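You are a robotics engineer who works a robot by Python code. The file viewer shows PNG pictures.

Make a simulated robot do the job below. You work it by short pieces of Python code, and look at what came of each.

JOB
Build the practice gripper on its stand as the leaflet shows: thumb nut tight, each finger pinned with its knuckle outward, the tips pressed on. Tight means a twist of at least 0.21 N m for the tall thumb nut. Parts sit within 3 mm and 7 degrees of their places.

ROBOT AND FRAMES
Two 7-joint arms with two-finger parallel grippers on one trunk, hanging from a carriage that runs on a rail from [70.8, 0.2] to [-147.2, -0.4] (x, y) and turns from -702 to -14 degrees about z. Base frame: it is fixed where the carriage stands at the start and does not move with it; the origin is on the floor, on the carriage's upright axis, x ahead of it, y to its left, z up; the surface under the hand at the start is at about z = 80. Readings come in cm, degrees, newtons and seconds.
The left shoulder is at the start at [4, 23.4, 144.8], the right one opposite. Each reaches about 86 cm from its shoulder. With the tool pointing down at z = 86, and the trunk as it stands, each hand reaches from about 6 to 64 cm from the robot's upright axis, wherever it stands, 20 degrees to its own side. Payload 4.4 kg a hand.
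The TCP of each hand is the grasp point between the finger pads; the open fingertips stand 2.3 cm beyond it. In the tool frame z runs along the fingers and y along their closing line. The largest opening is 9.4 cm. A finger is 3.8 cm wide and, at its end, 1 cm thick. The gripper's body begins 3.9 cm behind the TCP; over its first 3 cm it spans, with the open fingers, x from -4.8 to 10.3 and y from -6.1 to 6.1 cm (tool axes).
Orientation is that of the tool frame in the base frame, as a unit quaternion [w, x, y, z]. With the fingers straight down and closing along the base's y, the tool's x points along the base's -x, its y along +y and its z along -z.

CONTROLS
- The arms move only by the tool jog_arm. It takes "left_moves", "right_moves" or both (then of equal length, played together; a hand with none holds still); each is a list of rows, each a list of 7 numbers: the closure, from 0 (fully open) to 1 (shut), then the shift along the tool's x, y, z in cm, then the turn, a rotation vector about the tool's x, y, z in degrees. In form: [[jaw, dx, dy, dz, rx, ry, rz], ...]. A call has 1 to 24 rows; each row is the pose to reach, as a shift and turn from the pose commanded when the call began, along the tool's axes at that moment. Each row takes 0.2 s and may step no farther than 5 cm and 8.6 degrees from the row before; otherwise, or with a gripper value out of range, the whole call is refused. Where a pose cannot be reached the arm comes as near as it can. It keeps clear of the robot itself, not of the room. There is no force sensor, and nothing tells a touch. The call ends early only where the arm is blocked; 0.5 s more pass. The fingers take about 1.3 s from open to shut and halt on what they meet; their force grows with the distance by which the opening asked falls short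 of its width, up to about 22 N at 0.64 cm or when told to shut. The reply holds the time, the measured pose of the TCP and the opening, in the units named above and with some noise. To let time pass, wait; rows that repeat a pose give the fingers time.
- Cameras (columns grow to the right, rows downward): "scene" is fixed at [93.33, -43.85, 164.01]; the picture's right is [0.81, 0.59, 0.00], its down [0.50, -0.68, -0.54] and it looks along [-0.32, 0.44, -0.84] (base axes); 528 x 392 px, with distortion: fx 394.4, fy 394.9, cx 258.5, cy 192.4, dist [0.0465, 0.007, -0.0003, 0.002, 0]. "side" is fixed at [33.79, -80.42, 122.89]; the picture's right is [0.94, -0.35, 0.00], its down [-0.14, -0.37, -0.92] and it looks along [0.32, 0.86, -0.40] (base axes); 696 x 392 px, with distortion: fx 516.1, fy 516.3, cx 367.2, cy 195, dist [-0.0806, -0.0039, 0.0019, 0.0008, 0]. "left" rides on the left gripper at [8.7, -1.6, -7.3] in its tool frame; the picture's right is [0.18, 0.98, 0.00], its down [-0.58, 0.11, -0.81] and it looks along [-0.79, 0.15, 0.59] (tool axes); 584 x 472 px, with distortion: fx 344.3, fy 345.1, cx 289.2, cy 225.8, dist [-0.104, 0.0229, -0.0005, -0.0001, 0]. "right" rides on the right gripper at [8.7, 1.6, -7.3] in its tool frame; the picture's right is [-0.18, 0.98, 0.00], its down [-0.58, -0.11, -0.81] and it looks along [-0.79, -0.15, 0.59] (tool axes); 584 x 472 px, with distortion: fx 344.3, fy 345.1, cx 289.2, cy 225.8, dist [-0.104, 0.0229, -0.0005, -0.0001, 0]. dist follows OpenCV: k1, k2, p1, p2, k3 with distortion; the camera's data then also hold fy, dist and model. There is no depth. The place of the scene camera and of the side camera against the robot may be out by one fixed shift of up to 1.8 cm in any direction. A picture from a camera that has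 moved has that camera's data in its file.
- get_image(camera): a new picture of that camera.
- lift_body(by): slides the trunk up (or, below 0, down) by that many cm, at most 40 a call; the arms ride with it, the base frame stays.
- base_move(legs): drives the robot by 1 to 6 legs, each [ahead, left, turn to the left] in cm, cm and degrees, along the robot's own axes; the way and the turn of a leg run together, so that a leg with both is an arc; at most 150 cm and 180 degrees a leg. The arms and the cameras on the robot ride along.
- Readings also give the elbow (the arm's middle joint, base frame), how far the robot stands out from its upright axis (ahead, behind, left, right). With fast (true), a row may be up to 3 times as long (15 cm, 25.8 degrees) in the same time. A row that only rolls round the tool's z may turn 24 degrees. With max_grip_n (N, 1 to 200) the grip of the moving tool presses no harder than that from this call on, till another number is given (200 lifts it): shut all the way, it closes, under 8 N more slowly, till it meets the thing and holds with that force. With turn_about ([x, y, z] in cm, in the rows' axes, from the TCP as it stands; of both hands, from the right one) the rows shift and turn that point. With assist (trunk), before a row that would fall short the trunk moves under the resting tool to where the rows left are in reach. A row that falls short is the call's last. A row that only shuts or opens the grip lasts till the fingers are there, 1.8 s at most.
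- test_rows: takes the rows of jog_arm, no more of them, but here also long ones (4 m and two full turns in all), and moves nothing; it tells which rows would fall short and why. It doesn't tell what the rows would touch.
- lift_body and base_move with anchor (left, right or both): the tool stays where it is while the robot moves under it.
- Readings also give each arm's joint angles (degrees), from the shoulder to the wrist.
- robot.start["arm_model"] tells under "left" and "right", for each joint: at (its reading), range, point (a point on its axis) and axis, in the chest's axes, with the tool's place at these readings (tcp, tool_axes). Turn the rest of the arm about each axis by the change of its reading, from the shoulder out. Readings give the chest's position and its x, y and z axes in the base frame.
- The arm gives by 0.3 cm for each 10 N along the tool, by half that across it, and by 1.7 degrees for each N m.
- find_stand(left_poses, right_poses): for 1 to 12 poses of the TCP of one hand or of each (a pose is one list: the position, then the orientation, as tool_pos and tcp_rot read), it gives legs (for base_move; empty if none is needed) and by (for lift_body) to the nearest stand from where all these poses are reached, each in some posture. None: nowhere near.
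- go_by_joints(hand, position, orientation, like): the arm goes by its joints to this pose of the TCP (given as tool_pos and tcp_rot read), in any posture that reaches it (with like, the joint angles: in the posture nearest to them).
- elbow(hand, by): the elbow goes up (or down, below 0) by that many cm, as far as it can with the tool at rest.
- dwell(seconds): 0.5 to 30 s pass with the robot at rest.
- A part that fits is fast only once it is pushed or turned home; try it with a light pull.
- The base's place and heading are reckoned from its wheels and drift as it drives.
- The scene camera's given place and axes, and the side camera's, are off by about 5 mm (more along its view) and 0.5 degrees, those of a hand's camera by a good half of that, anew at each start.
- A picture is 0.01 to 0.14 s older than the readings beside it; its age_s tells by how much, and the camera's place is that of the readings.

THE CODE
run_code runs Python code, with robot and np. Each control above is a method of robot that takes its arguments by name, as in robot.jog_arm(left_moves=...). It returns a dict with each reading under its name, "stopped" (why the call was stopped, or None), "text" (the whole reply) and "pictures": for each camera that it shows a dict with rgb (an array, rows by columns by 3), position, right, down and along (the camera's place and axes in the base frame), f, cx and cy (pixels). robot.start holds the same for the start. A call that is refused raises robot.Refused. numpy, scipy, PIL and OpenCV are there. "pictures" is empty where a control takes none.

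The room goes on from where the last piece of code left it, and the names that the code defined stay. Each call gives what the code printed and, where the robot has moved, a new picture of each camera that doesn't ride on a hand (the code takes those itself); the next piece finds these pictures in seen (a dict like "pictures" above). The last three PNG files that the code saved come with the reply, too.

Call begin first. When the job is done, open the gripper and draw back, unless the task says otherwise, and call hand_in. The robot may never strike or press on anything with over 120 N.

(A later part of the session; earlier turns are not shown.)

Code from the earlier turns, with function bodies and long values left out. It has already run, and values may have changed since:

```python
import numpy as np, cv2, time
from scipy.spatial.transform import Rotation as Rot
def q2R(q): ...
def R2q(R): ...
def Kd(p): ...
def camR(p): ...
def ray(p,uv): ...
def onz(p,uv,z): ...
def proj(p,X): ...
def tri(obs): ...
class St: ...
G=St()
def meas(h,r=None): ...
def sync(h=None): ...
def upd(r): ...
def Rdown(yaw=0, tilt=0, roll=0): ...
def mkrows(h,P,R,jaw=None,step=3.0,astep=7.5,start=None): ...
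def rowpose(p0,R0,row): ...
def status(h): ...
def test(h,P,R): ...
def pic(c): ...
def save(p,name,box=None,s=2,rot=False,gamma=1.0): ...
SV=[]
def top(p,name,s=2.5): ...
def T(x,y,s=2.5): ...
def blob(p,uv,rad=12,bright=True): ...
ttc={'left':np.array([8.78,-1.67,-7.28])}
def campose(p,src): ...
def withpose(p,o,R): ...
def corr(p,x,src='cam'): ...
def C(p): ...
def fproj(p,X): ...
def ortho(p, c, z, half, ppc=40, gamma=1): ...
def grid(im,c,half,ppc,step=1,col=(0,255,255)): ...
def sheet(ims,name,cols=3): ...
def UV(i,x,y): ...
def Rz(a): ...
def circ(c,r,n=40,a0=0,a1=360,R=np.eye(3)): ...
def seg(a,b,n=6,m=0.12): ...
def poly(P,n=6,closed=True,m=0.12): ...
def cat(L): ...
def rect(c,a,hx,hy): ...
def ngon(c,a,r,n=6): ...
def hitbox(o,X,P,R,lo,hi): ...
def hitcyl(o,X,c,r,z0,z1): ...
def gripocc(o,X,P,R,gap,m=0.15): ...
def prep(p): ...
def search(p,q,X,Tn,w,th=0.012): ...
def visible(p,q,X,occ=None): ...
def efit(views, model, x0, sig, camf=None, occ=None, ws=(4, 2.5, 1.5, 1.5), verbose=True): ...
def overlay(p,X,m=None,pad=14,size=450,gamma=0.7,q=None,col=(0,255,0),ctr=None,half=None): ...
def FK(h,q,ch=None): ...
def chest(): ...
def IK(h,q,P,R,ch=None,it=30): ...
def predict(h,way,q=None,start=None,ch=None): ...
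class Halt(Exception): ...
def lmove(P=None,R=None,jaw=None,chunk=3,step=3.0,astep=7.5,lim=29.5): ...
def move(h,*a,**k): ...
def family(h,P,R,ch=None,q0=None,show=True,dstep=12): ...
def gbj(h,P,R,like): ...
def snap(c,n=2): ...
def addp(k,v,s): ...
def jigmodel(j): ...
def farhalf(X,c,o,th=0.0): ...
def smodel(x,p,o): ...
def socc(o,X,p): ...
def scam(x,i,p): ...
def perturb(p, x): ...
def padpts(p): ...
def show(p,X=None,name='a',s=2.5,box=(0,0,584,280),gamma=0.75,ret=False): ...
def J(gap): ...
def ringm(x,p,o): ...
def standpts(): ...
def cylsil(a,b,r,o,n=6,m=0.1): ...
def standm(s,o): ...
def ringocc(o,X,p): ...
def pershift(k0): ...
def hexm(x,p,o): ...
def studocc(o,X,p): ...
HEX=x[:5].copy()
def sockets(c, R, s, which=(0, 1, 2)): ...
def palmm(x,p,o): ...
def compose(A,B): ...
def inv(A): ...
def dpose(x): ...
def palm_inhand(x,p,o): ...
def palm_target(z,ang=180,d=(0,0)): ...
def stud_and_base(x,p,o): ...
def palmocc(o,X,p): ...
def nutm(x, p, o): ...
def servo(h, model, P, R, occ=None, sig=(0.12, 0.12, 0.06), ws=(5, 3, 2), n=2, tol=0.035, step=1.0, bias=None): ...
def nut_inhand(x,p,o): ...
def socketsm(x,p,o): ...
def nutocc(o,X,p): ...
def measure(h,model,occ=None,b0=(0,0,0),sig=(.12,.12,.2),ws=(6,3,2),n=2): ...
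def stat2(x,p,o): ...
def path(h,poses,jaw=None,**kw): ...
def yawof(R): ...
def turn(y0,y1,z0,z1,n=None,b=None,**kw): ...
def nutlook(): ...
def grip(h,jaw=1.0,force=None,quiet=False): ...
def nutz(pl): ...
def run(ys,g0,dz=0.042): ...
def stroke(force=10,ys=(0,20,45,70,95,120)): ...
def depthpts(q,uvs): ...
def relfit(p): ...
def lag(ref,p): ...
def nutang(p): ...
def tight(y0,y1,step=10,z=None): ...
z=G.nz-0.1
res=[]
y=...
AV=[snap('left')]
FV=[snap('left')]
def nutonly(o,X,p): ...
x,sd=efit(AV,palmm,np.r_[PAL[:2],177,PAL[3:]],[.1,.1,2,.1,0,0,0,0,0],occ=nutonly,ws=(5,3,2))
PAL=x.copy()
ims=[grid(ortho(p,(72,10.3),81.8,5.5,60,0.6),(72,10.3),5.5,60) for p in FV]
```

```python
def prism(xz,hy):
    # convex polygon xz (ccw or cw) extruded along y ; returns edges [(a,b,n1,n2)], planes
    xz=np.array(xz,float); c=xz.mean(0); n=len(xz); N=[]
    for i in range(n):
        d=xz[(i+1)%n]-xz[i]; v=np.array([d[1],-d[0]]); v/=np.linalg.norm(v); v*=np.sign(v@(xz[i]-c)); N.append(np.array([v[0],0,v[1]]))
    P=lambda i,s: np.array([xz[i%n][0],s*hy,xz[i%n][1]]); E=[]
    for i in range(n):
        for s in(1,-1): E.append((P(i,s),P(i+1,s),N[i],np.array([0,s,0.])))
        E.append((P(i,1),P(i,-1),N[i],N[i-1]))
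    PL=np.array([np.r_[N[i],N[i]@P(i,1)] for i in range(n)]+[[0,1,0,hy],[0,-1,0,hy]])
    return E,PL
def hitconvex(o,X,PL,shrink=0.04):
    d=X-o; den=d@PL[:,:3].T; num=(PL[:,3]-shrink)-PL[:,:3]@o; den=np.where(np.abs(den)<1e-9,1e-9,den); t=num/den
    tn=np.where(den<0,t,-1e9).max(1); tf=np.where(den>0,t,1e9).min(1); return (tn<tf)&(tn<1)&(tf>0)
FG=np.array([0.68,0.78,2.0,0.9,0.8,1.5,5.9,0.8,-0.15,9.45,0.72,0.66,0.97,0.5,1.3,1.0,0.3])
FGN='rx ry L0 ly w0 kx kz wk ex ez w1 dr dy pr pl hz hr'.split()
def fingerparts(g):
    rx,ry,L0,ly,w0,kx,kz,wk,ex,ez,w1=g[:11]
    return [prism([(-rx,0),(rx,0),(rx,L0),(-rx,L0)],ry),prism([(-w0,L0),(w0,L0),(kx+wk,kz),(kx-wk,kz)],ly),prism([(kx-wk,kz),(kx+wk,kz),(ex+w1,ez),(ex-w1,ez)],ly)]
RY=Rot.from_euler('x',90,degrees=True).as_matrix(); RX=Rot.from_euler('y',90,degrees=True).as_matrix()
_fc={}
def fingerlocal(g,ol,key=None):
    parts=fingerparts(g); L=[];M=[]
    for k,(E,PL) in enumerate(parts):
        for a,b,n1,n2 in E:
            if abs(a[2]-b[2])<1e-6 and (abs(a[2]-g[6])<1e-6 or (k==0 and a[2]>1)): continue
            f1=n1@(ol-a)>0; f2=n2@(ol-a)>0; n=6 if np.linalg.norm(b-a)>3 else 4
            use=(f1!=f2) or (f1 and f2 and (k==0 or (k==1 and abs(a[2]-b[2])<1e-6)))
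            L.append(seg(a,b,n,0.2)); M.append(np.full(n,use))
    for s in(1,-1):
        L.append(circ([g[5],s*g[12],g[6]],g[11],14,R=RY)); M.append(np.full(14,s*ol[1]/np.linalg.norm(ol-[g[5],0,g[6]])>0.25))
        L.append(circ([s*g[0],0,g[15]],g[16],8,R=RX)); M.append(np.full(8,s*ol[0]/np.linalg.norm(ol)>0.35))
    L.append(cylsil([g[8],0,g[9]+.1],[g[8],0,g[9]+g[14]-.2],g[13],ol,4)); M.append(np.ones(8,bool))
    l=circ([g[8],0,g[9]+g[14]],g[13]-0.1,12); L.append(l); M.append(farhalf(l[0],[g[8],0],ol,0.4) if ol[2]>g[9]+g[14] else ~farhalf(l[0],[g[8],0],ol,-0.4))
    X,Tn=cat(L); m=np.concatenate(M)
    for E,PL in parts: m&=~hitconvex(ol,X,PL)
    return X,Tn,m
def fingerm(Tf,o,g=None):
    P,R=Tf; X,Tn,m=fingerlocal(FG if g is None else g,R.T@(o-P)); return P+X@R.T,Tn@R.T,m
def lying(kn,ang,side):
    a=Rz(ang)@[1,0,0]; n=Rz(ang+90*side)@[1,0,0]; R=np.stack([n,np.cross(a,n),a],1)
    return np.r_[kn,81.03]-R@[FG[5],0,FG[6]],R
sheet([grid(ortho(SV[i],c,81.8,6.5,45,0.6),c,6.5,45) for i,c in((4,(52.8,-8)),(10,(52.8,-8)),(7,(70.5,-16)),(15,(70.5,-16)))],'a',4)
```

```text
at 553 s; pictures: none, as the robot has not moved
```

View /workdir/runs/start0/a.png

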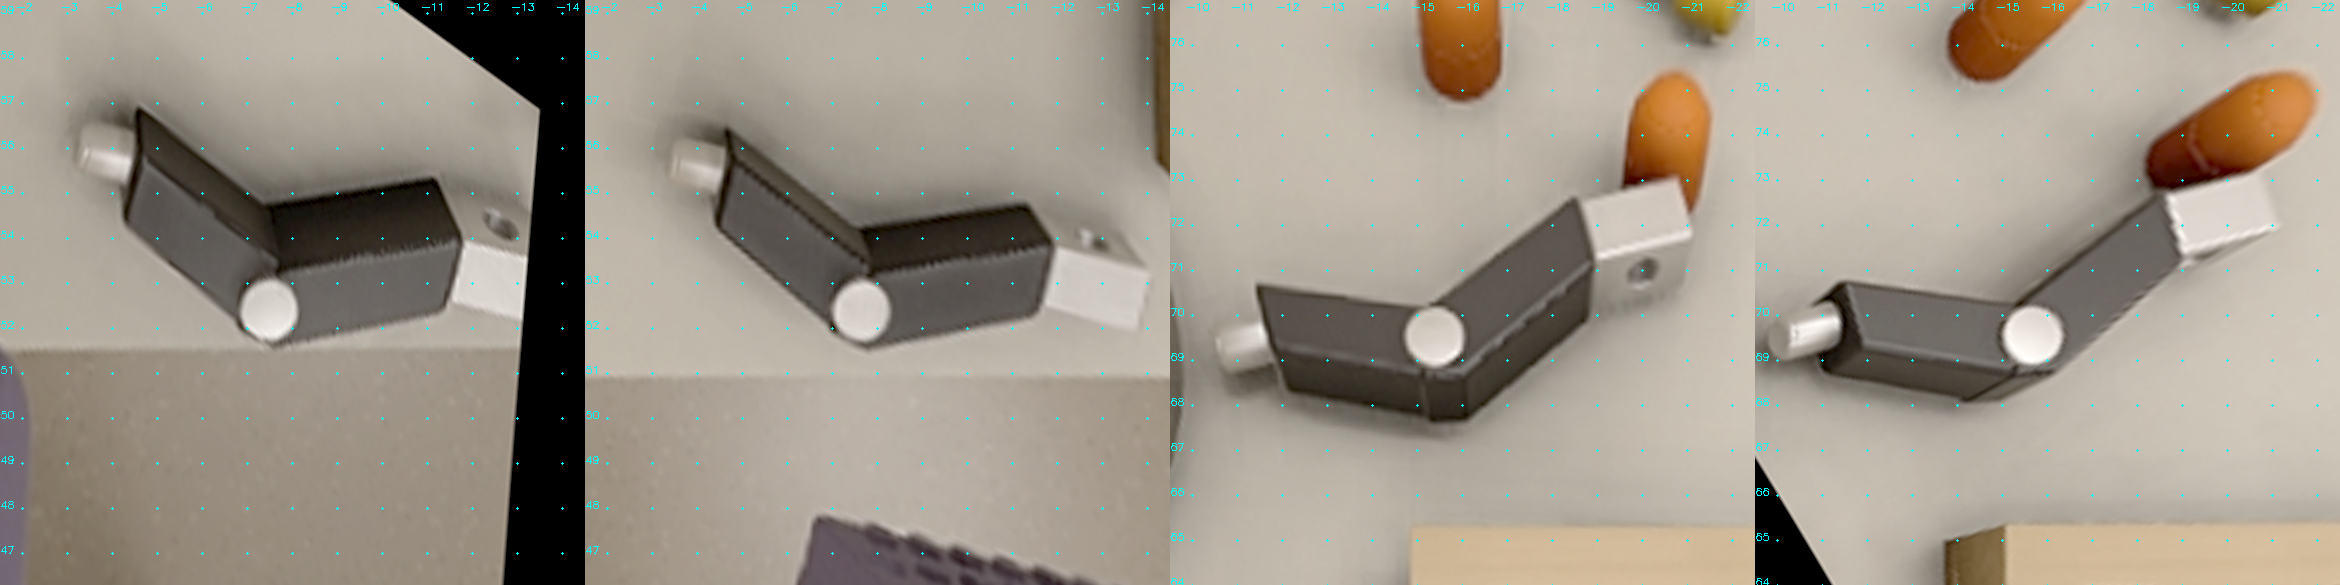

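```python
def efit2(terms,x0,sig,ws=(5,3,2,1.5,1.5),verbose=True,th=0.012):
    # terms: (p, model(x,o)->(X,T,m), cam(x)->dict, param indices, occ)
    x=np.array(x0,float); x0=x.copy(); sig=np.array(sig,float); fr=sig>0; ns=[]
    for w in ws:
        Js=[];rs=[];ns=[]
        for p,model,cam,idx,occ in terms:
            q=cam(x); o=np.array(q['position']); X,Tn,m=model(x,o); t,n,ok=search(p,q,X,Tn,w,th); ok&=m&visible(p,q,X,occ); ns.append(int(ok.sum()))
            if not ok.any(): continue
            res=lambda y:((fproj(cam(y),model(y,o)[0][ok])-t[ok])*n[ok]).sum(1)
            r=res(x); Jm=np.zeros((len(r),len(x)))
            for j in idx:
                if fr[j]: y=x.copy(); y[j]+=1e-3; Jm[:,j]=(res(y)-r)/1e-3
            Js.append(Jm); rs.append(r)
        Jm=np.concatenate(Js)[:,fr]; r=np.concatenate(rs); d=np.zeros(fr.sum()); Pn=np.diag(1/sig[fr]**2)
        for it in range(8):
            e=r+Jm@d; wt=1/(1+(e/(0.3*w if it else 0.6*w))**2)/0.7**2; H=Jm.T@(Jm*wt[:,None])+Pn
            d=-np.linalg.solve(H,Jm.T@(wt*r)+Pn@(x-x0)[fr])
        x[fr]+=d
    sd=np.zeros(len(x)); sd[fr]=np.sqrt(np.diag(np.linalg.inv(H)))
    if verbose: print('n',ns,'mad',round(float(np.median(np.abs(r+Jm@d))),3))
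    return x,sd
def wpert(Tf,x,piv=(0,0,5.)):
    c=Tf[0]+Tf[1]@np.array(piv); Rw=Rot.from_rotvec(x[3:6],degrees=True).as_matrix(); return Rw@(Tf[0]-c)+c+x[:3],Rw@Tf[1]
F0=[lying([72.17,11.27],-5.5,1),lying([52.55,-7.49],77,1),lying([69.36,-15.41],106.7,1)]
use=[(0,FV[0]),(0,FV[1]),(0,SV[0]),(0,SV[3]),(0,SV[4]),(0,SV[2]),(1,SV[4]),(1,SV[5]),(1,SV[6]),(1,SV[10]),(2,SV[0]),(2,SV[6]),(2,SV[7]),(2,SV[8]),(2,SV[15])]
ng=len(FG); terms=[]
for i,(k,p) in enumerate(use):
    a=ng+6*k; b=ng+18+3*i
    terms.append((p,(lambda x,o,k=k,a=a:fingerm(wpert(F0[k],x[a:a+6]),o,x[:ng])),(lambda x,p=p,b=b:perturb(p,np.r_[x[b:b+3],0,0,0])),list(range(ng))+list(range(a,a+6))+list(range(b,b+3)),socc))
t0=time.time()
x,sd=efit2(terms,np.r_[FG,np.zeros(18+3*len(use))],np.r_[[.12]*ng,[.15,.15,.1,2,2,2]*3,[.04]*(3*len(use))],ws=(5,4,3,2,1.5,1.5))
print(time.time()-t0); print({n:round(float(v),2) for n,v in zip(FGN,x[:ng])}); print(sd[:ng].round(2)); print(x[ng:ng+18].reshape(3,6))
FG=x[:ng].copy(); FT=[wpert(F0[k],x[ng+6*k:ng+6*k+6]) for k in range(3)]
ims=[]
for i in (1,3,7,8,12,13):
    p,model,cam,_,_=terms[i]; q=cam(x); X,Tn,m=model(x,q['position']); ims.append(overlay(p,X,m,q=q,size=500,pad=6))
sheet(ims,'f',3)
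upd(robot.dwell(seconds=0.5))
```

```text
n [84, 84, 97, 90, 68, 90, 82, 99, 62, 87, 81, 100, 93, 92, 79] mad 0.295
11.128232479095459
{'rx': 0.69, 'ry': 0.7, 'L0': 2.26, 'ly': 0.78, 'w0': 0.84, 'kx': 1.54, 'kz': 6.21, 'wk': 0.93, 'ex': -0.22, 'ez': 9.71, 'w1': 0.71, 'dr': 0.64, 'dy': 0.95, 'pr': 0.46, 'pl': 1.23, 'hz': 1.07, 'hr': 0.34}
[0.01 0.01 0.01 0.01 0.01 0.02 0.01 0.01 0.04 0.01 0.01 0.   0.02 0.01 0.01 0.02 0.01]
[[-0.274  0.088 -0.034  2.731 -0.583 -0.207]
 [-0.106 -0.352 -0.099  1.495  2.745 -1.237]
 [ 0.059 -0.3   -0.055 -0.583  3.337 -0.338]]
at 554 s; pictures: scene, side, f.png
```

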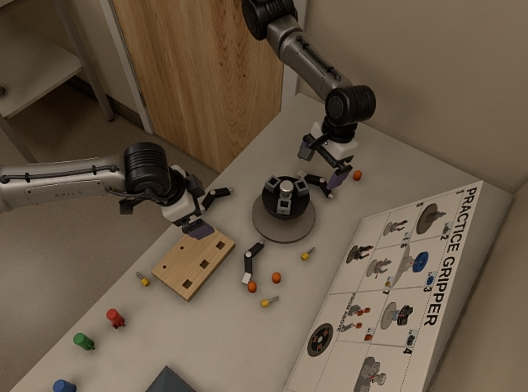

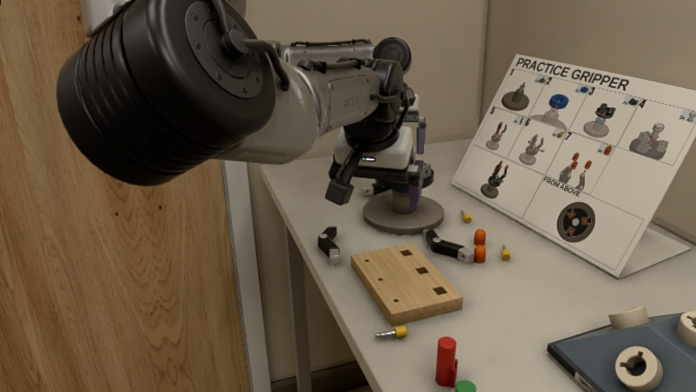

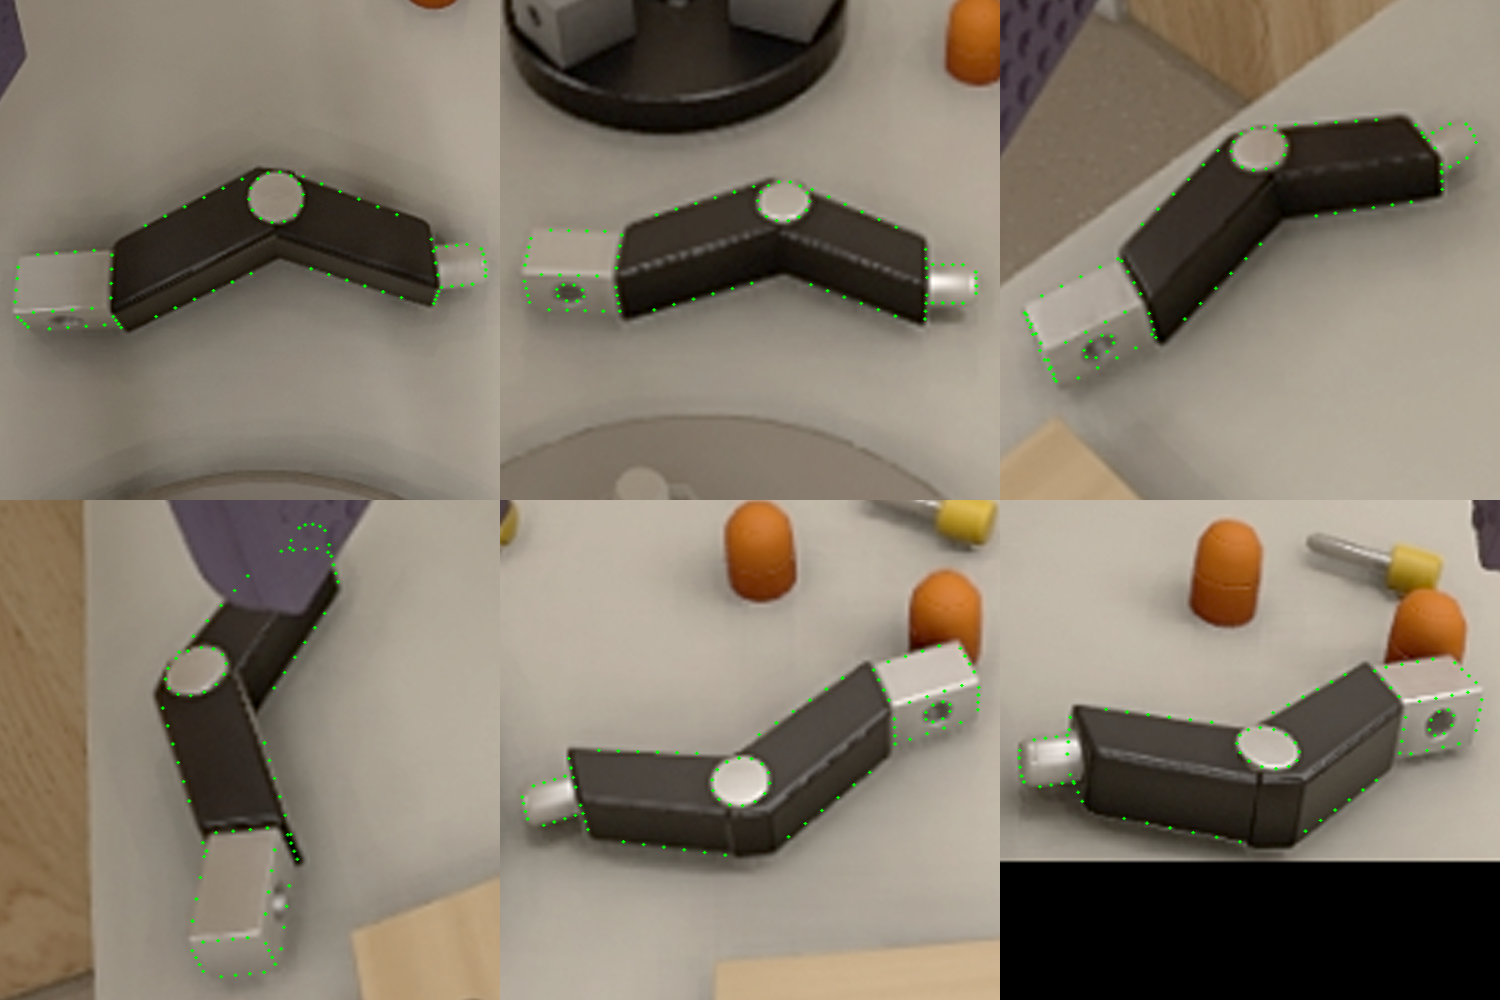

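```python
phi=np.degrees(np.arctan2(FG[5],FG[6]-FG[2])); print('link slant',phi)
def graspA(s=1.95,depth=0.72,camroot=True):
    # tool pose in the finger frame
    u=np.array([np.sin(np.radians(phi)),0,np.cos(np.radians(phi))]); z=np.array([0,-1.,0]); x=-u if camroot else u
    return np.array([0,0,FG[2]])+s*u+np.array([0,2.3-depth,0]), np.stack([x,np.cross(z,x),z],1)
def graspB(camout=True,tipz=7.5):
    x=np.array([1.,0,0])*(1 if camout else -1); z=np.array([0,0,-1.])
    return np.array([0.35,0,tipz+2.3]), np.stack([x,np.cross(z,x),z],1)
for k in range(3):
    P,R=compose(FT[k],graspA()); print('K',k,P,'yaw',yawof(R),'z axis',R[:,2])
for F,hd in [((60,-14,93),-70),((62,-16,93),-90),((64,-14,93),-45)]:
    Tf=(np.array(F,float),Rz(hd+90)); print('present',F,hd)
    P,R=compose(Tf,graspA()); print(' left',P); family('left',P,R)
    P,R=compose(Tf,graspB()); print(' right',P,yawof(R)); L=family('right',P,R,show=False); print([ (q.round(0),el.round(0)) for q,el in L[len(L)//2:len(L)//2+1]])
```

```text
link slant 21.358786712760875
K 0 [69.989 10.674 82.603] yaw 15.624044002359634 z axis [ 0.01   0.048 -0.999]
K 1 [52.862 -9.822 82.534] yaw 97.08083319131788 z axis [-0.048  0.027 -0.999]
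K 2 [ 70.787 -17.214  82.588] yaw 127.67962994001175 z axis [-0.058 -0.01  -0.998]
present (60, -14, 93) -70
 left [ 60.127 -12.272  97.073]
    [  51.   12. -142.   96.  111.   80.  -29.] [ 73.6  16.8 119.7]
    [  28.   27. -106.   96.   89.   50.  -35.] [ 65.4  28.9 113.8]
    [  3.  27. -71.  96.  60.  26. -23.] [ 53.4  32.9 110.1]
    [-10.  20. -52.  96.  17.  16.   9.] [ 45.7  32.1 109. ]
    [-17.  14. -40.  96. -27.  17.  47.] [ 40.5  30.  108.8]
    [-25.  -0. -22.  96. -69.  31.  77.] [ 33.   24.  109.7]
    [-29. -22.   0.  96. -93.  56.  82.] [ 27.7  12.5 113. ]
 right [ 60.329 -13.88  102.8  ] -160.00000000000003
[(array([  49.,   25.,  -95.,  119.,   47.,  -89., -125.]), array([ 50., -45., 121.]))]
present (62, -16, 93) -90
 left [ 62.71  -14.42   97.073]
    [  56.   15. -140.   90.   93.   61.  -12.] [ 76.   17.5 122.5]
    [  40.   26. -112.   90.   70.   39.   -8.] [ 70.7  26.3 117.1]
    [ 23.  29. -87.  90.  40.  25.  10.] [ 64.1  30.1 113.3]
    [ 12.  27. -71.  90.   6.  21.  36.] [ 58.7  31.1 111. ]
    [  3.  23. -57.  90. -29.  23.  64.] [ 53.6  30.7 109.4]
    [ -7.  14. -38.  90. -62.  34.  86.] [ 46.3  27.9 107.9]
    [-16.  -4. -14.  90. -89.  56.  94.] [ 37.7  19.8 108.1]
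    [ -17.  -21.    5.   90. -105.   75.   92.] [ 34.3  10.7 110.5]
 right [ 62.35 -16.   102.8 ] -180.0
[(array([  46.,   27.,  -89.,  117.,   47.,  -90., -111.]), array([ 48., -45., 121.]))]
present (64, -14, 93) -45
 left [ 63.385 -12.381  97.073]
    [  51.    4. -144.   93.  133.  103.  -29.] [ 72.1  12.1 119.3]
    [  34.   18. -117.   93.  111.   82.  -42.] [ 67.2  22.6 113.9]
    [ 13.  23. -86.  93.  94.  59. -48.] [ 57.4  28.6 109.9]
    [ -7.  16. -58.  93.  72.  36. -44.] [ 45.8  29.2 108.2]
    [-19.   6. -39.  93.  40.  22. -24.] [ 37.4  26.  108.6]
    [-24.  -1. -29.  93.   4.  18.   5.] [ 33.1  22.8 109.5]
    [-28.  -9. -20.  93. -32.  20.  34.] [ 30.   19.  110.8]
    [-31. -23.  -6.  93. -66.  32.  58.] [ 26.9  12.1 113.6]
    [-31. -23.  -6.  93. -66.  32.  58.] [ 26.9  12.1 113.6]
 right [ 64.247 -13.753 102.8  ] -135.0
[(array([  61.,   21., -104.,  113.,   55.,  -80., -147.]), array([ 55., -44., 127.]))]
at 554 s; pictures: none, as the robot has not moved
```

```python
move('right',[58,-28,104],Rdown(45,0))
GA=graspA(depth=0.55)
P,R=compose(FT[0],GA)
lmove([71,10,93],Rdown(60,0),jaw=J(3.0))
gbj('left',P-R[:,2]*5,R,[-12,-8,8,103,-3,-87,28])
def fitfinger(ps,Tf,sig=(.15,.15,.1,2,2,2),occ=None,ws=(6,4,3,2,1.5),shift=0.0,verbose=True):
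    terms=[(p,(lambda x,o:fingerm(wpert(Tf,x[:6]),o)),(lambda x,p=p,i=i:perturb(p,np.r_[x[6+3*i:9+3*i],0,0,0])),list(range(6))+list(range(6+3*i,9+3*i)),occ) for i,p in enumerate(ps)]
    sh=np.ones(len(ps))*shift
    x,sd=efit2(terms,np.zeros(6+3*len(ps)),np.r_[sig,np.repeat(sh,3)],ws=ws,verbose=verbose)
    if verbose: print('finger',x[:6],'sd',sd[:6].round(2),'shifts',x[6:].round(2))
    return wpert(Tf,x[:6]),x
def fov(p,Tf,size=500,q=None,occ=None,pad=10):
    q=q or C(p); X,Tn,m=fingerm(Tf,np.array(q['position'])); return overlay(p,X,m&visible(p,q,X,occ),q=q,size=size,pad=pad,gamma=0.6)
p0=snap('left'); Tf,x=fitfinger([p0],FT[0],sig=(.15,.15,.04,.3,.3,1))
P,R=compose(Tf,GA); lmove(P,R,step=1.5)
p1=snap('left'); Tf2,x=fitfinger([p1],Tf,sig=(.1,.1,.04,.3,.3,1))
sheet([fov(p0,Tf,pad=40),fov(p1,Tf2,pad=30)],'a')
```

```text
right pos [ 58.1  -28.03 104.05] err [ 0.1  -0.03  0.05] aerr [-0.11 -0.04 -0.23] gap 9.41 q [30.5, 45.5, -67.7, 125.6, 44.6, -92.7, 5.6] elb [35.45, -51.89, 121.0] t 555.3
left pos [71.01  9.98 93.01] err [ 0.01 -0.02  0.01] aerr [-0.2  -0.11  0.26] gap 3.03 q [-11.6, 11.9, -12.2, 111.4, 9.1, -97.1, 96.2] elb [44.37, 29.05, 108.45] t 557.0
gbj ik err 0.0 q [-14.  -9.   5. 103. -10. -88.  30.] max elbow y 28.8 min z 87.8
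left pos [69.95 10.43 87.57] err [ 0.014  0.002 -0.197] aerr [ 0.23  0.08 -0.25] gap 3.03 q [-14.2, -8.5, 4.6, 102.9, -10.0, -88.1, 29.6] elb [38.45, 17.62, 108.0] t 559.0
n [54] mad 0.467
finger [-0.035 -0.009  0.015  0.117 -0.194 -0.254] sd [0.02 0.01 0.03 0.28 0.26 0.2 ] shifts [0. 0. 0.]
left pos [69.99 10.64 82.75] err [ 0.041 -0.017 -0.036] aerr [0.   0.25 0.25] gap 3.03 q [-12.7, -7.7, 5.4, 92.9, -9.4, -79.6, 30.7] elb [39.3, 18.05, 108.17] t 560.5
n [65] mad 0.565
finger [-0.118 -0.066  0.     0.032 -0.146 -0.531] sd [0.02 0.01 0.02 0.27 0.22 0.17] shifts [0. 0. 0.]
at 561 s; pictures: scene, side, a.png
```

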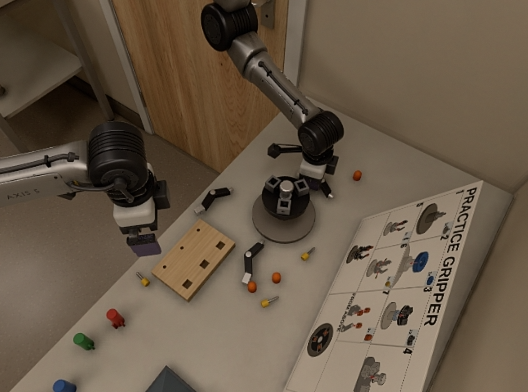

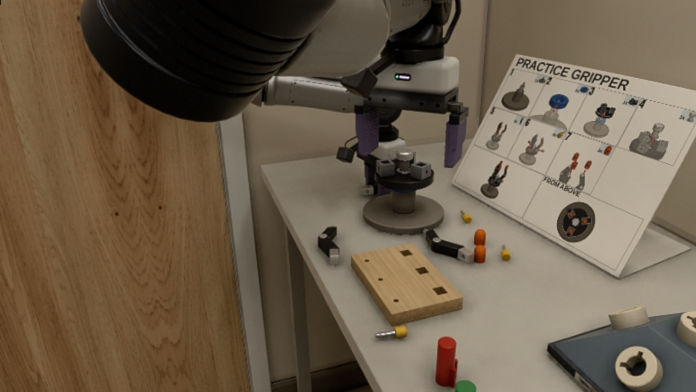

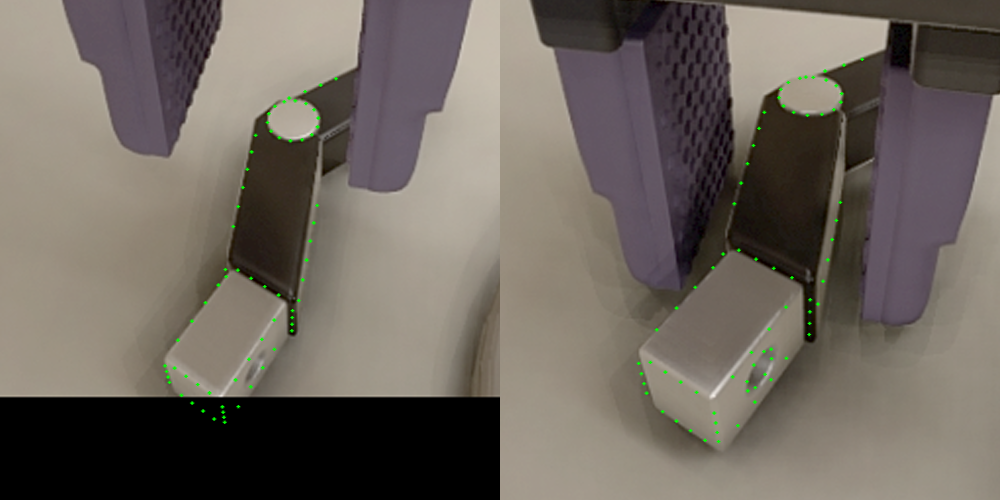

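```python
P,R=compose(Tf2,GA); move('left',P,R,step=1)
grip('left',1,8); grip('left',1,200)
p2=snap('left')
move('left',G.cmd['left'][0]+[0,1,5],step=1.2)
p3=snap('left')
Th,x=fitfinger([p3],compose(p3['cmd'],inv(GA)),sig=(.15,.15,.1,2,2,2))
FA=compose(inv(p3['cmd']),Th)
sheet([fov(p2,compose(p2['cmd'],FA),pad=30),fov(p3,Th,pad=30)],'a')
```

```text
left pos [69.71 10.64 82.82] err [-0.123  0.042  0.035] aerr [ 0.15 -0.02 -0.04] gap 3.03 q [-13.1, -7.7, 4.9, 93.2, -9.8, -79.4, 30.4] elb [39.34, 18.11, 107.84] t 561.3
grip left gap 1.69
grip left gap 1.69
left pos [69.64 11.62 87.81] err [-0.193  0.022  0.025] aerr [ 0.15 -0.02 -0.04] gap 1.69 q [-15.1, -7.6, 5.2, 104.0, -9.2, -87.9, 28.4] elb [37.96, 18.67, 108.14] t 566.3
n [41] mad 0.565
finger [ 0.087  0.033 -0.055 -1.433 -0.389 -0.507] sd [0.03 0.03 0.04 0.84 0.46 0.39] shifts [0. 0. 0.]
at 566 s; pictures: scene, side, a.png
```

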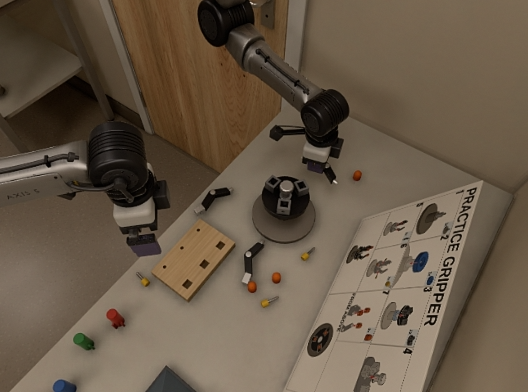

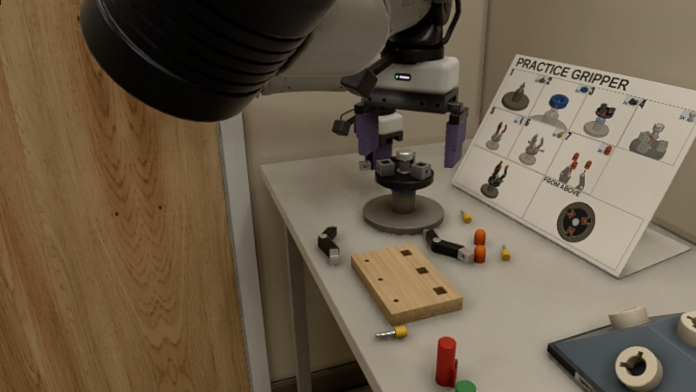

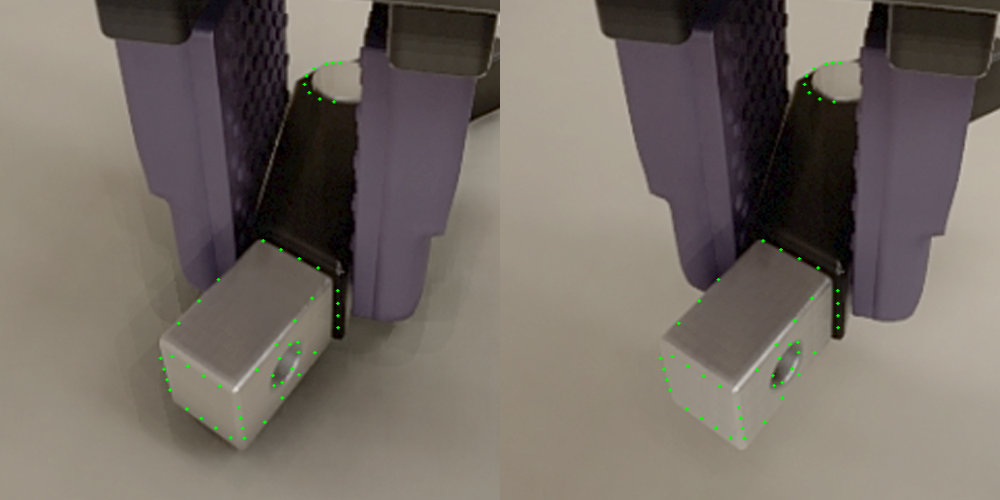

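```python
HO=(np.array([63,-14,95.]),Rz(45))
move('right',[62,-34,106],Rdown(60,0))
lmove([68,9,99]); lmove([63,-6,100],Rdown(10,0))
P,R=compose(HO,GA)
q,e,el=IK('left',[-22,-2,-32,98,20,20,-8],P,R,it=80); print(q,e,el)
q0=np.array(G.last['left_joint angles'])
for t in np.linspace(0,1,6):
    a,b,pts,_=FK('left',q0+(q-q0)*t); print(a.round(1),'cam',(a+b@ttc['left']).round(1),'elb',pts[3].round(1))
```

```text
right pos [ 62.16 -34.07 106.04] err [ 0.16 -0.07  0.04] aerr [-0.11  0.2   0.  ] gap 9.41 q [37.7, 49.7, -66.5, 119.3, 53.3, -89.0, -17.4] elb [36.45, -54.44, 124.45] t 567.5
left pos [67.93  8.93 98.88] err [-0.07 -0.07 -0.12] aerr [ 0.15 -0.02 -0.04] gap 1.69 q [-15.9, -8.7, -1.6, 123.3, -12.7, -107.1, 30.5] elb [37.12, 17.58, 108.67] t 569.2
left pos [62.96 -5.95 99.92] err [-0.04  0.05 -0.08] aerr [0.23 0.02 0.1 ] gap 1.69 q [-11.0, -9.7, -26.2, 115.5, -14.4, -109.2, 50.1] elb [39.28, 14.89, 108.34] t 571.4
[-24.92    1.106 -32.211  97.754  19.072  16.193  -9.175] 3.115497582239008e-07 [ 32.955  24.373 109.852]
[ 63.   -6.1 100. ] cam [ 54.6  -9.3 107.5] elb [ 39.2  14.9 108.4]
[ 63.9 -10.4  97.2] cam [ 53.9  -9.3 103.1] elb [ 37.9  16.8 108.4]
[ 64.  -13.9  96.3] cam [53.3 -9.9 99. ] elb [ 36.6  18.7 108.6]
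[ 63.5 -15.8  96.7] cam [ 53.1 -10.7  95.6] elb [ 35.4  20.6 108.9]
[ 63.  -15.3  97.9] cam [ 53.1 -11.1  93.1] elb [ 34.2  22.5 109.3]
[ 62.3 -12.3  99.1] cam [ 53.6 -10.3  91.5] elb [ 33.   24.4 109.9]
at 571 s; pictures: scene, side
```

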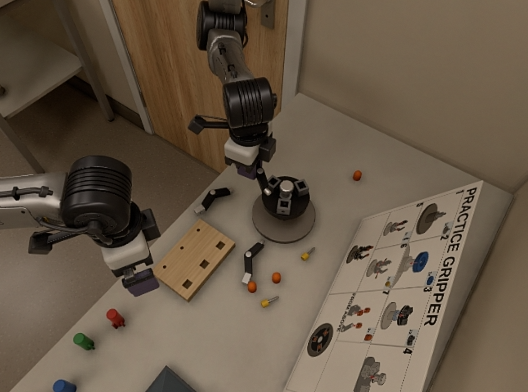

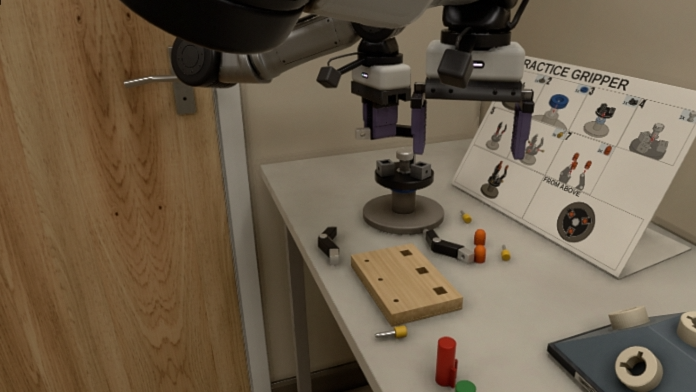

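```python
QA=[-22,-2,-32,98,20,20,-8]
gbj('left',P,R,QA)
pl=snap('left')
move('right',[69.5,-21.5,102],Rdown(135,15)); ra=snap('right',3)
move('right',[66,-24,108],Rdown(90,5))
move('right',[57,-21,106],Rdown(50,5)); rb=snap('right',3)
def otherocc(h):
    P,R=G.cmd[h]; g=G.last[h+'_finger_gap']
    return lambda o,X,p: gripocc(o,X,P,R,g,0.08) if p['cam']!=h else np.zeros(len(X),bool)
Th,x=fitfinger([pl,ra,rb],compose(G.cmd['left'],FA),occ=otherocc('left'),shift=[0,.05,.05])
sheet([fov(p,Th,pad=25,occ=otherocc('left')) for p in(pl,ra,rb)],'a')
```

```text
gbj ik err 0.0 q [-25.   1. -32.  98.  19.  16.  -9.] max elbow y 24.4 min z 96.3
left pos [ 62.2  -12.15  99.05] err [-0.065  0.11  -0.023] aerr [0.12 0.21 0.13] gap 1.69 q [-25.5, 0.4, -31.6, 98.2, 16.6, 15.5, -7.4] elb [32.44, 24.41, 109.97] t 574.9
right pos [ 69.56 -21.52 101.99] err [ 0.06 -0.02 -0.01] aerr [ 0.06  0.15 -0.05] gap 9.41 q [48.0, 28.5, -78.6, 98.0, 67.9, -84.9, -89.1] elb [48.78, -46.48, 122.16] t 577.5
right pos [ 65.93 -24.03 108.09] err [-0.07 -0.03  0.09] aerr [ 0.02 -0.16 -0.09] gap 9.41 q [44.2, 36.4, -71.6, 117.6, 56.0, -92.0, -36.9] elb [44.35, -49.99, 122.96] t 579.3
right pos [ 57.1  -20.89 106.08] err [0.1  0.11 0.08] aerr [-0.17  0.24 -0.05] gap 9.41 q [28.6, 38.3, -68.9, 131.2, 40.3, -96.8, 8.2] elb [37.22, -48.31, 117.86] t 580.9
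n [48, 38, 32] mad 0.444
finger [-0.138 -0.003 -0.024  0.844 -0.626 -1.176] sd [0.02 0.01 0.01 0.15 0.18 0.58] shifts [ 0.    0.    0.   -0.04 -0.06  0.   -0.01  0.   -0.01]
at 581 s; pictures: scene, side, a.png
```

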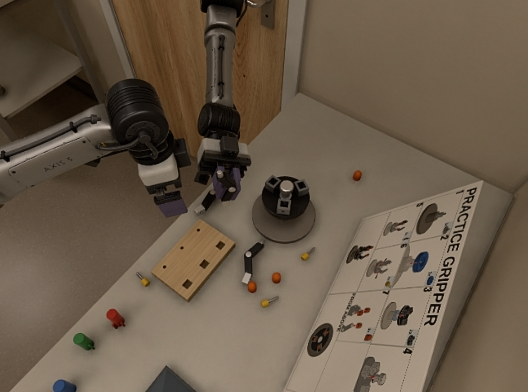

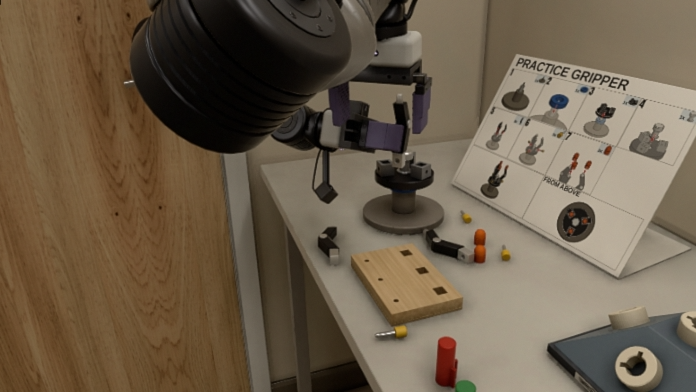

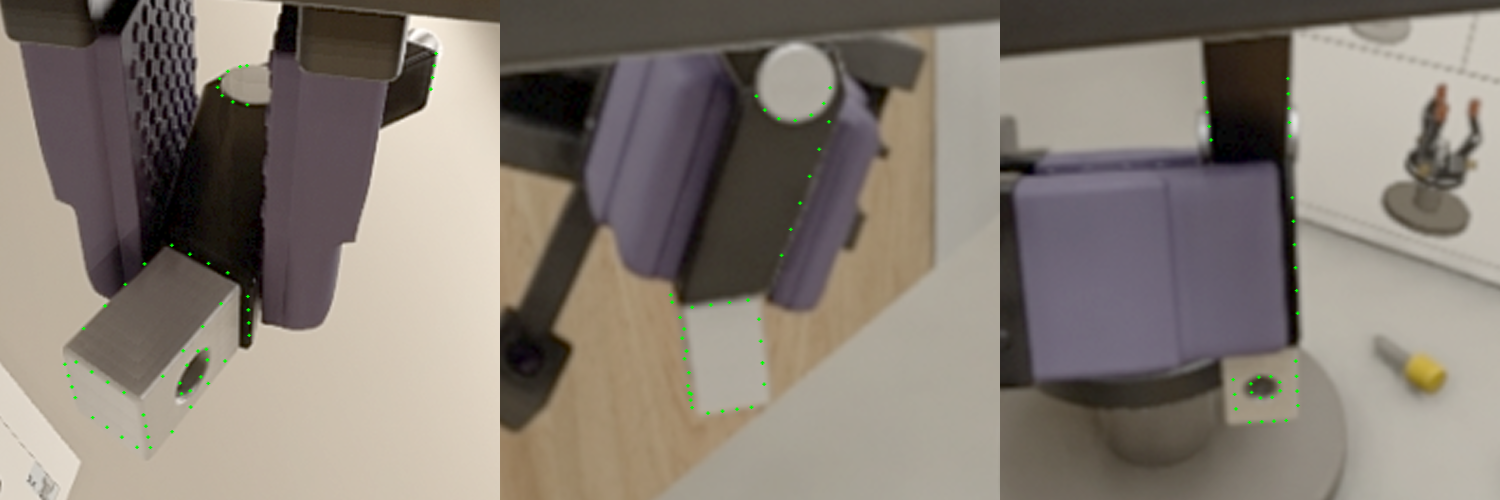

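```python
move('right',[60,-24,110],Rdown(75,5)); move('right',[67,-20,108.5],Rdown(125,12)); rc=snap('right',3)
occL=otherocc('left')
FG0=FG.copy(); FG0[[0,1,3]]=[0.7,0.8,0.85]
F0=FT+[Th]
use=[(0,FV[0]),(0,FV[1]),(0,SV[3]),(0,SV[4]),(0,p1),(1,SV[4]),(1,SV[5]),(1,SV[10]),(2,SV[6]),(2,SV[7]),(2,SV[8]),(2,SV[15]),(3,pl),(3,ra),(3,rb),(3,rc)]
terms=[]
for i,(k,p) in enumerate(use):
    a=ng+6*k; b=ng+24+3*i
    terms.append((p,(lambda x,o,k=k,a=a:fingerm(wpert(F0[k],x[a:a+6]),o,x[:ng])),(lambda x,p=p,b=b:perturb(p,np.r_[x[b:b+3],0,0,0])),list(range(ng))+list(range(a,a+6))+list(range(b,b+3)),occL if k==3 else socc))
sg_=np.full(ng,0.08); sg_[1]=0.01
x,sd=efit2(terms,np.r_[FG0,np.zeros(24+3*len(use))],np.r_[sg_,[.15,.15,.1,2,2,2]*4,[.05]*(3*len(use))],ws=(4,3,2,1.5,1.5))
print({n:round(float(v),2) for n,v in zip(FGN,x[:ng])}); print(x[ng:ng+24].reshape(4,6)); print(x[-12:].reshape(4,3))
FG=x[:ng].copy(); FT=[wpert(F0[k],x[ng+6*k:ng+6*k+6]) for k in range(3)]; Th=wpert(F0[3],x[ng+18:ng+24])
print(Th[0],Rot.from_matrix(Th[1]@HO[1].T).as_rotvec(degrees=True))
ims=[]
for i in (12,13,14,15):
    p,model,cam,_,_=terms[i]; ims.append(fov(p,Th,q=cam(x),occ=occL,size=450))
sheet(ims,'a',4)
```

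```text
right pos [ 60.03 -24.02 110.05] err [ 0.03 -0.02  0.05] aerr [-0.07  0.17  0.12] gap 9.41 q [38.9, 41.4, -68.8, 130.1, 53.2, -96.0, -17.3] elb [40.45, -51.43, 121.92] t 582.1
right pos [ 67.14 -20.06 108.54] err [ 0.14 -0.06  0.04] aerr [-0.02  0.05 -0.08] gap 9.41 q [49.2, 31.0, -75.5, 112.3, 66.4, -90.9, -69.4] elb [48.22, -48.26, 123.57] t 583.9
n [83, 84, 89, 68, 69, 82, 99, 80, 101, 92, 91, 80, 44, 38, 33, 66] mad 0.319
{'rx': 0.67, 'ry': 0.79, 'L0': 2.26, 'ly': 0.79, 'w0': 0.84, 'kx': 1.56, 'kz': 6.21, 'wk': 0.95, 'ex': -0.2, 'ez': 9.73, 'w1': 0.69, 'dr': 0.65, 'dy': 0.97, 'pr': 0.49, 'pl': 1.22, 'hz': 1.07, 'hr': 0.34}
[[-0.019 -0.005 -0.036  0.537 -0.169 -0.083]
 [-0.051 -0.01  -0.077  0.965  1.176 -0.436]
 [ 0.019 -0.016 -0.03   0.188 -0.061 -0.163]
 [-0.027  0.016 -0.008  0.787  0.516  0.892]]
[[ 0.032  0.044  0.026]
 [-0.033 -0.046 -0.002]
 [ 0.004  0.     0.001]
 [ 0.001 -0.    -0.022]]
[ 62.977 -13.865  95.052] [ 1.552 -0.808 -1.687]
at 584 s; pictures: scene, side, a.png
```

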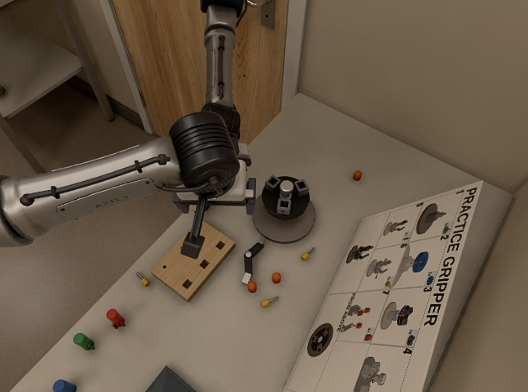

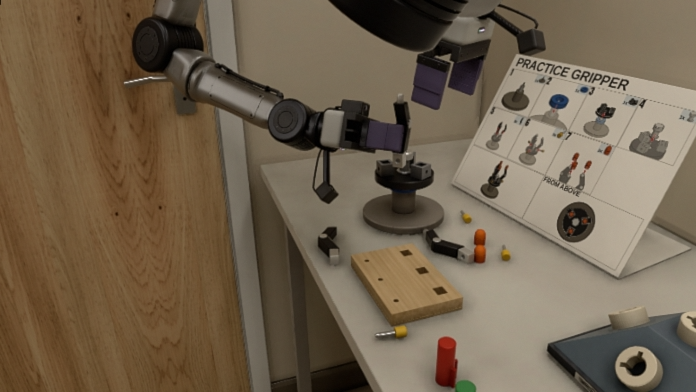

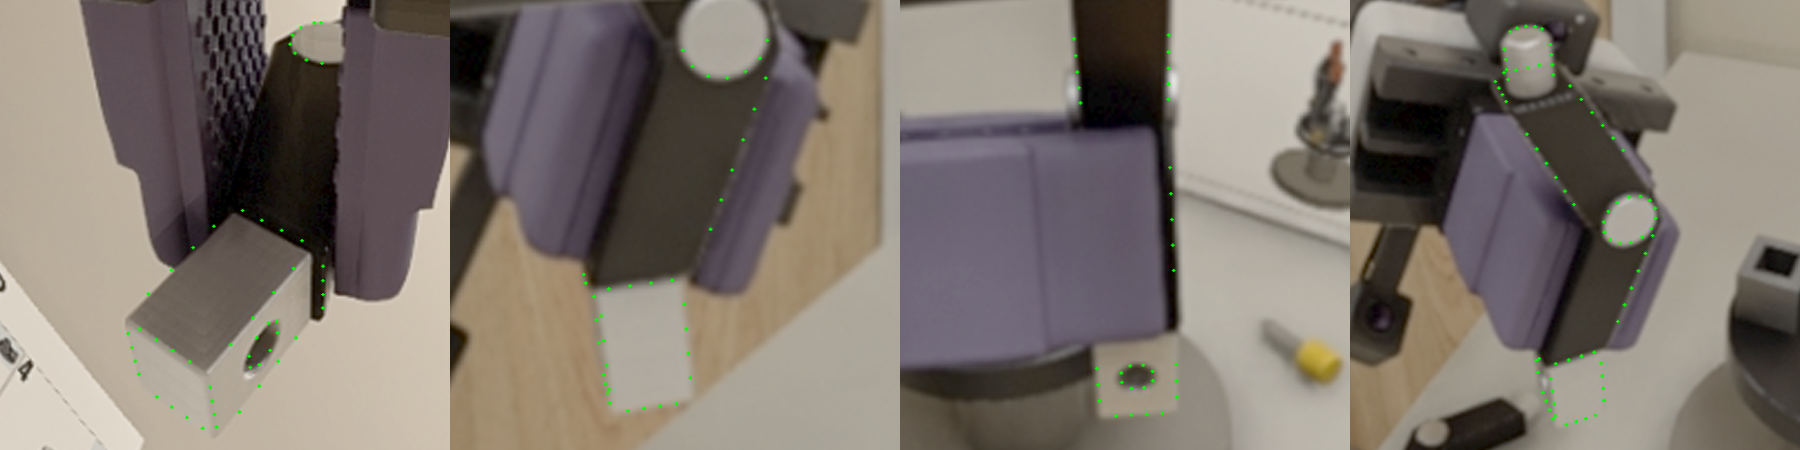

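```python
GB=graspB(False)
P,R=compose(Th,GB)
move('right',[64,-19,111],Rdown(80,0),jaw=J(3.0))
move('right',P-R[:,2]*5.5,R)
move('right',P-R[:,2]*2.0,R,step=1.2)
upd(robot.dwell(seconds=0.5)); r1=snap('right',3)
T1,x=fitfinger([r1],Th,sig=(.1,.1,.05,.2,.2,.3),occ=occL)
P,R=compose(T1,GB); move('right',P,R,step=0.7)
upd(robot.dwell(seconds=0.5)); r2=snap('right',3); l2=snap('left')
T2,x=fitfinger([r2],T1,sig=(.1,.1,.05,.2,.2,.3),occ=occL)
sheet([fov(r1,T1,occ=occL,pad=40),fov(r2,T2,occ=occL,pad=40),show(l2,None,s=1.5,box=(100,0,480,300),ret=True)],'a')
```

```text
right pos [ 64.13 -18.95 110.97] err [ 0.13  0.05 -0.03] aerr [ 0.01  0.16 -0.07] gap 2.96 q [46.5, 29.6, -74.7, 123.4, 54.1, -102.4, -15.6] elb [47.81, -46.98, 122.2] t 585.8
right pos [ 63.14 -13.9  110.33] err [ 0.13   0.137 -0.025] aerr [-0.18 -0.11 -0.14] gap 2.96 q [47.3, 23.9, -80.0, 123.5, 51.9, -101.3, 28.1] elb [50.18, -43.91, 121.03] t 587.3
right pos [ 63.06 -13.93 106.86] err [-0.     0.013  0.004] aerr [-0.07 -0.07  0.01] gap 2.96 q [44.9, 24.2, -82.2, 119.8, 48.2, -97.3, 25.6] elb [49.1, -43.87, 120.0] t 588.2
n [33] mad 0.455
finger [ 0.116 -0.026  0.02   0.14   0.046  0.11 ] sd [0.04 0.02 0.04 0.18 0.19 0.28] shifts [0. 0. 0.]
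right pos [ 63.34 -13.94 104.91] err [ 0.131 -0.014  0.032] aerr [-0.22 -0.12  0.11] gap 2.96 q [43.8, 24.1, -83.2, 117.4, 46.4, -95.1, 24.3] elb [48.52, -43.54, 119.38] t 589.7
n [34] mad 0.491
finger [-0.075  0.01  -0.025  0.097 -0.032  0.097] sd [0.04 0.03 0.03 0.18 0.19 0.27] shifts [0. 0. 0.]
at 590 s; pictures: scene, side, a.png
```

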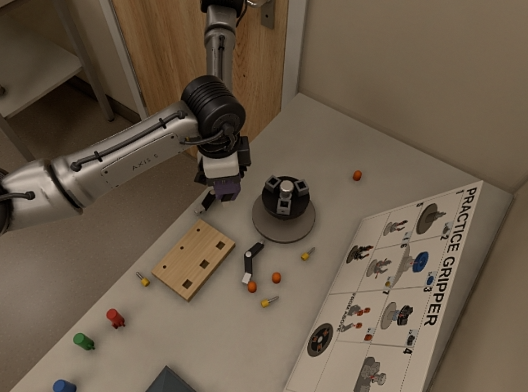

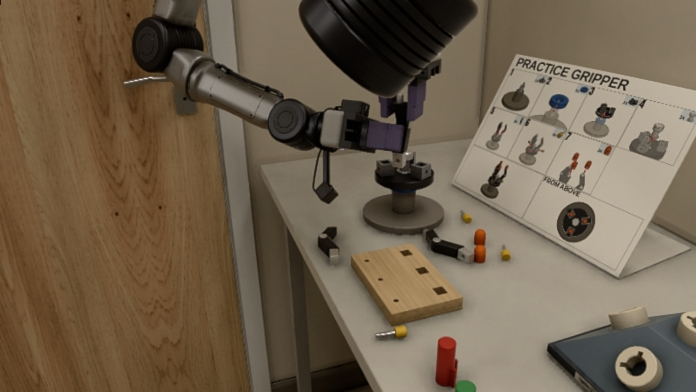

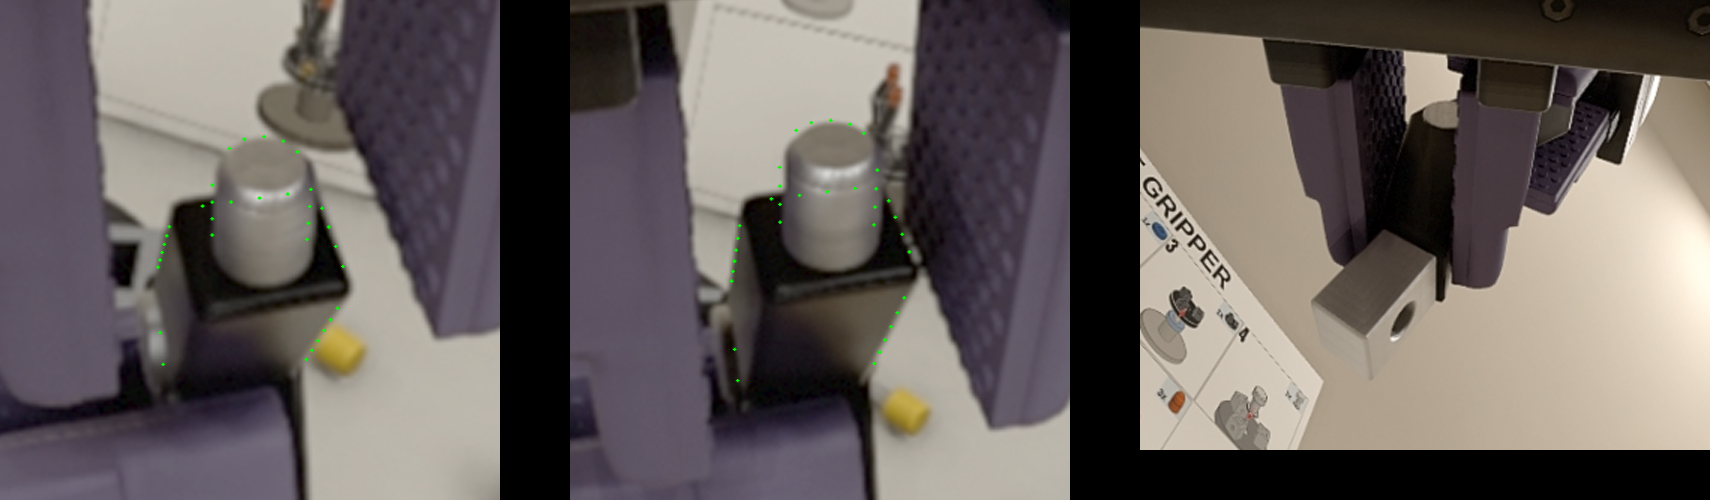

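```python
grip('right',1,8); grip('right',1,200)
grip('left',J(3.4))
P,R=G.cmd['left']; move('left',P-R[:,2]*5,R,step=1.2)
grip('left',0)
upd(robot.dwell(seconds=0.5))
l3=snap('left'); r3=snap('right',3)
occR=otherocc('right')
T3,x=fitfinger([r3,l3],compose(G.cmd['right'],inv(GB)),occ=occR,shift=[0,.06])
sheet([fov(r3,T3,occ=occR,pad=30),fov(l3,T3,occ=occR,pad=30,q=perturb(l3,np.r_[x[9:12],0,0,0]))],'a')
```

```text
grip right gap 1.7
grip right gap 1.63
grip left gap 3.35
left pos [58.85 -8.83 99.1 ] err [ 0.121 -0.105  0.027] aerr [ 0.08  0.2  -0.08] gap 3.35 q [-31.3, 4.4, -32.2, 102.0, 16.3, 18.8, -6.9] elb [30.35, 27.88, 111.27] t 596.5
grip left gap 9.39
n [51, 51] mad 0.471
finger [-0.053 -0.1   -0.051 -0.258 -0.099  1.057] sd [0.03 0.02 0.03 0.1  0.19 0.53] shifts [ 0.    0.    0.   -0.   -0.05 -0.01]
at 599 s; pictures: scene, side, a.png
```

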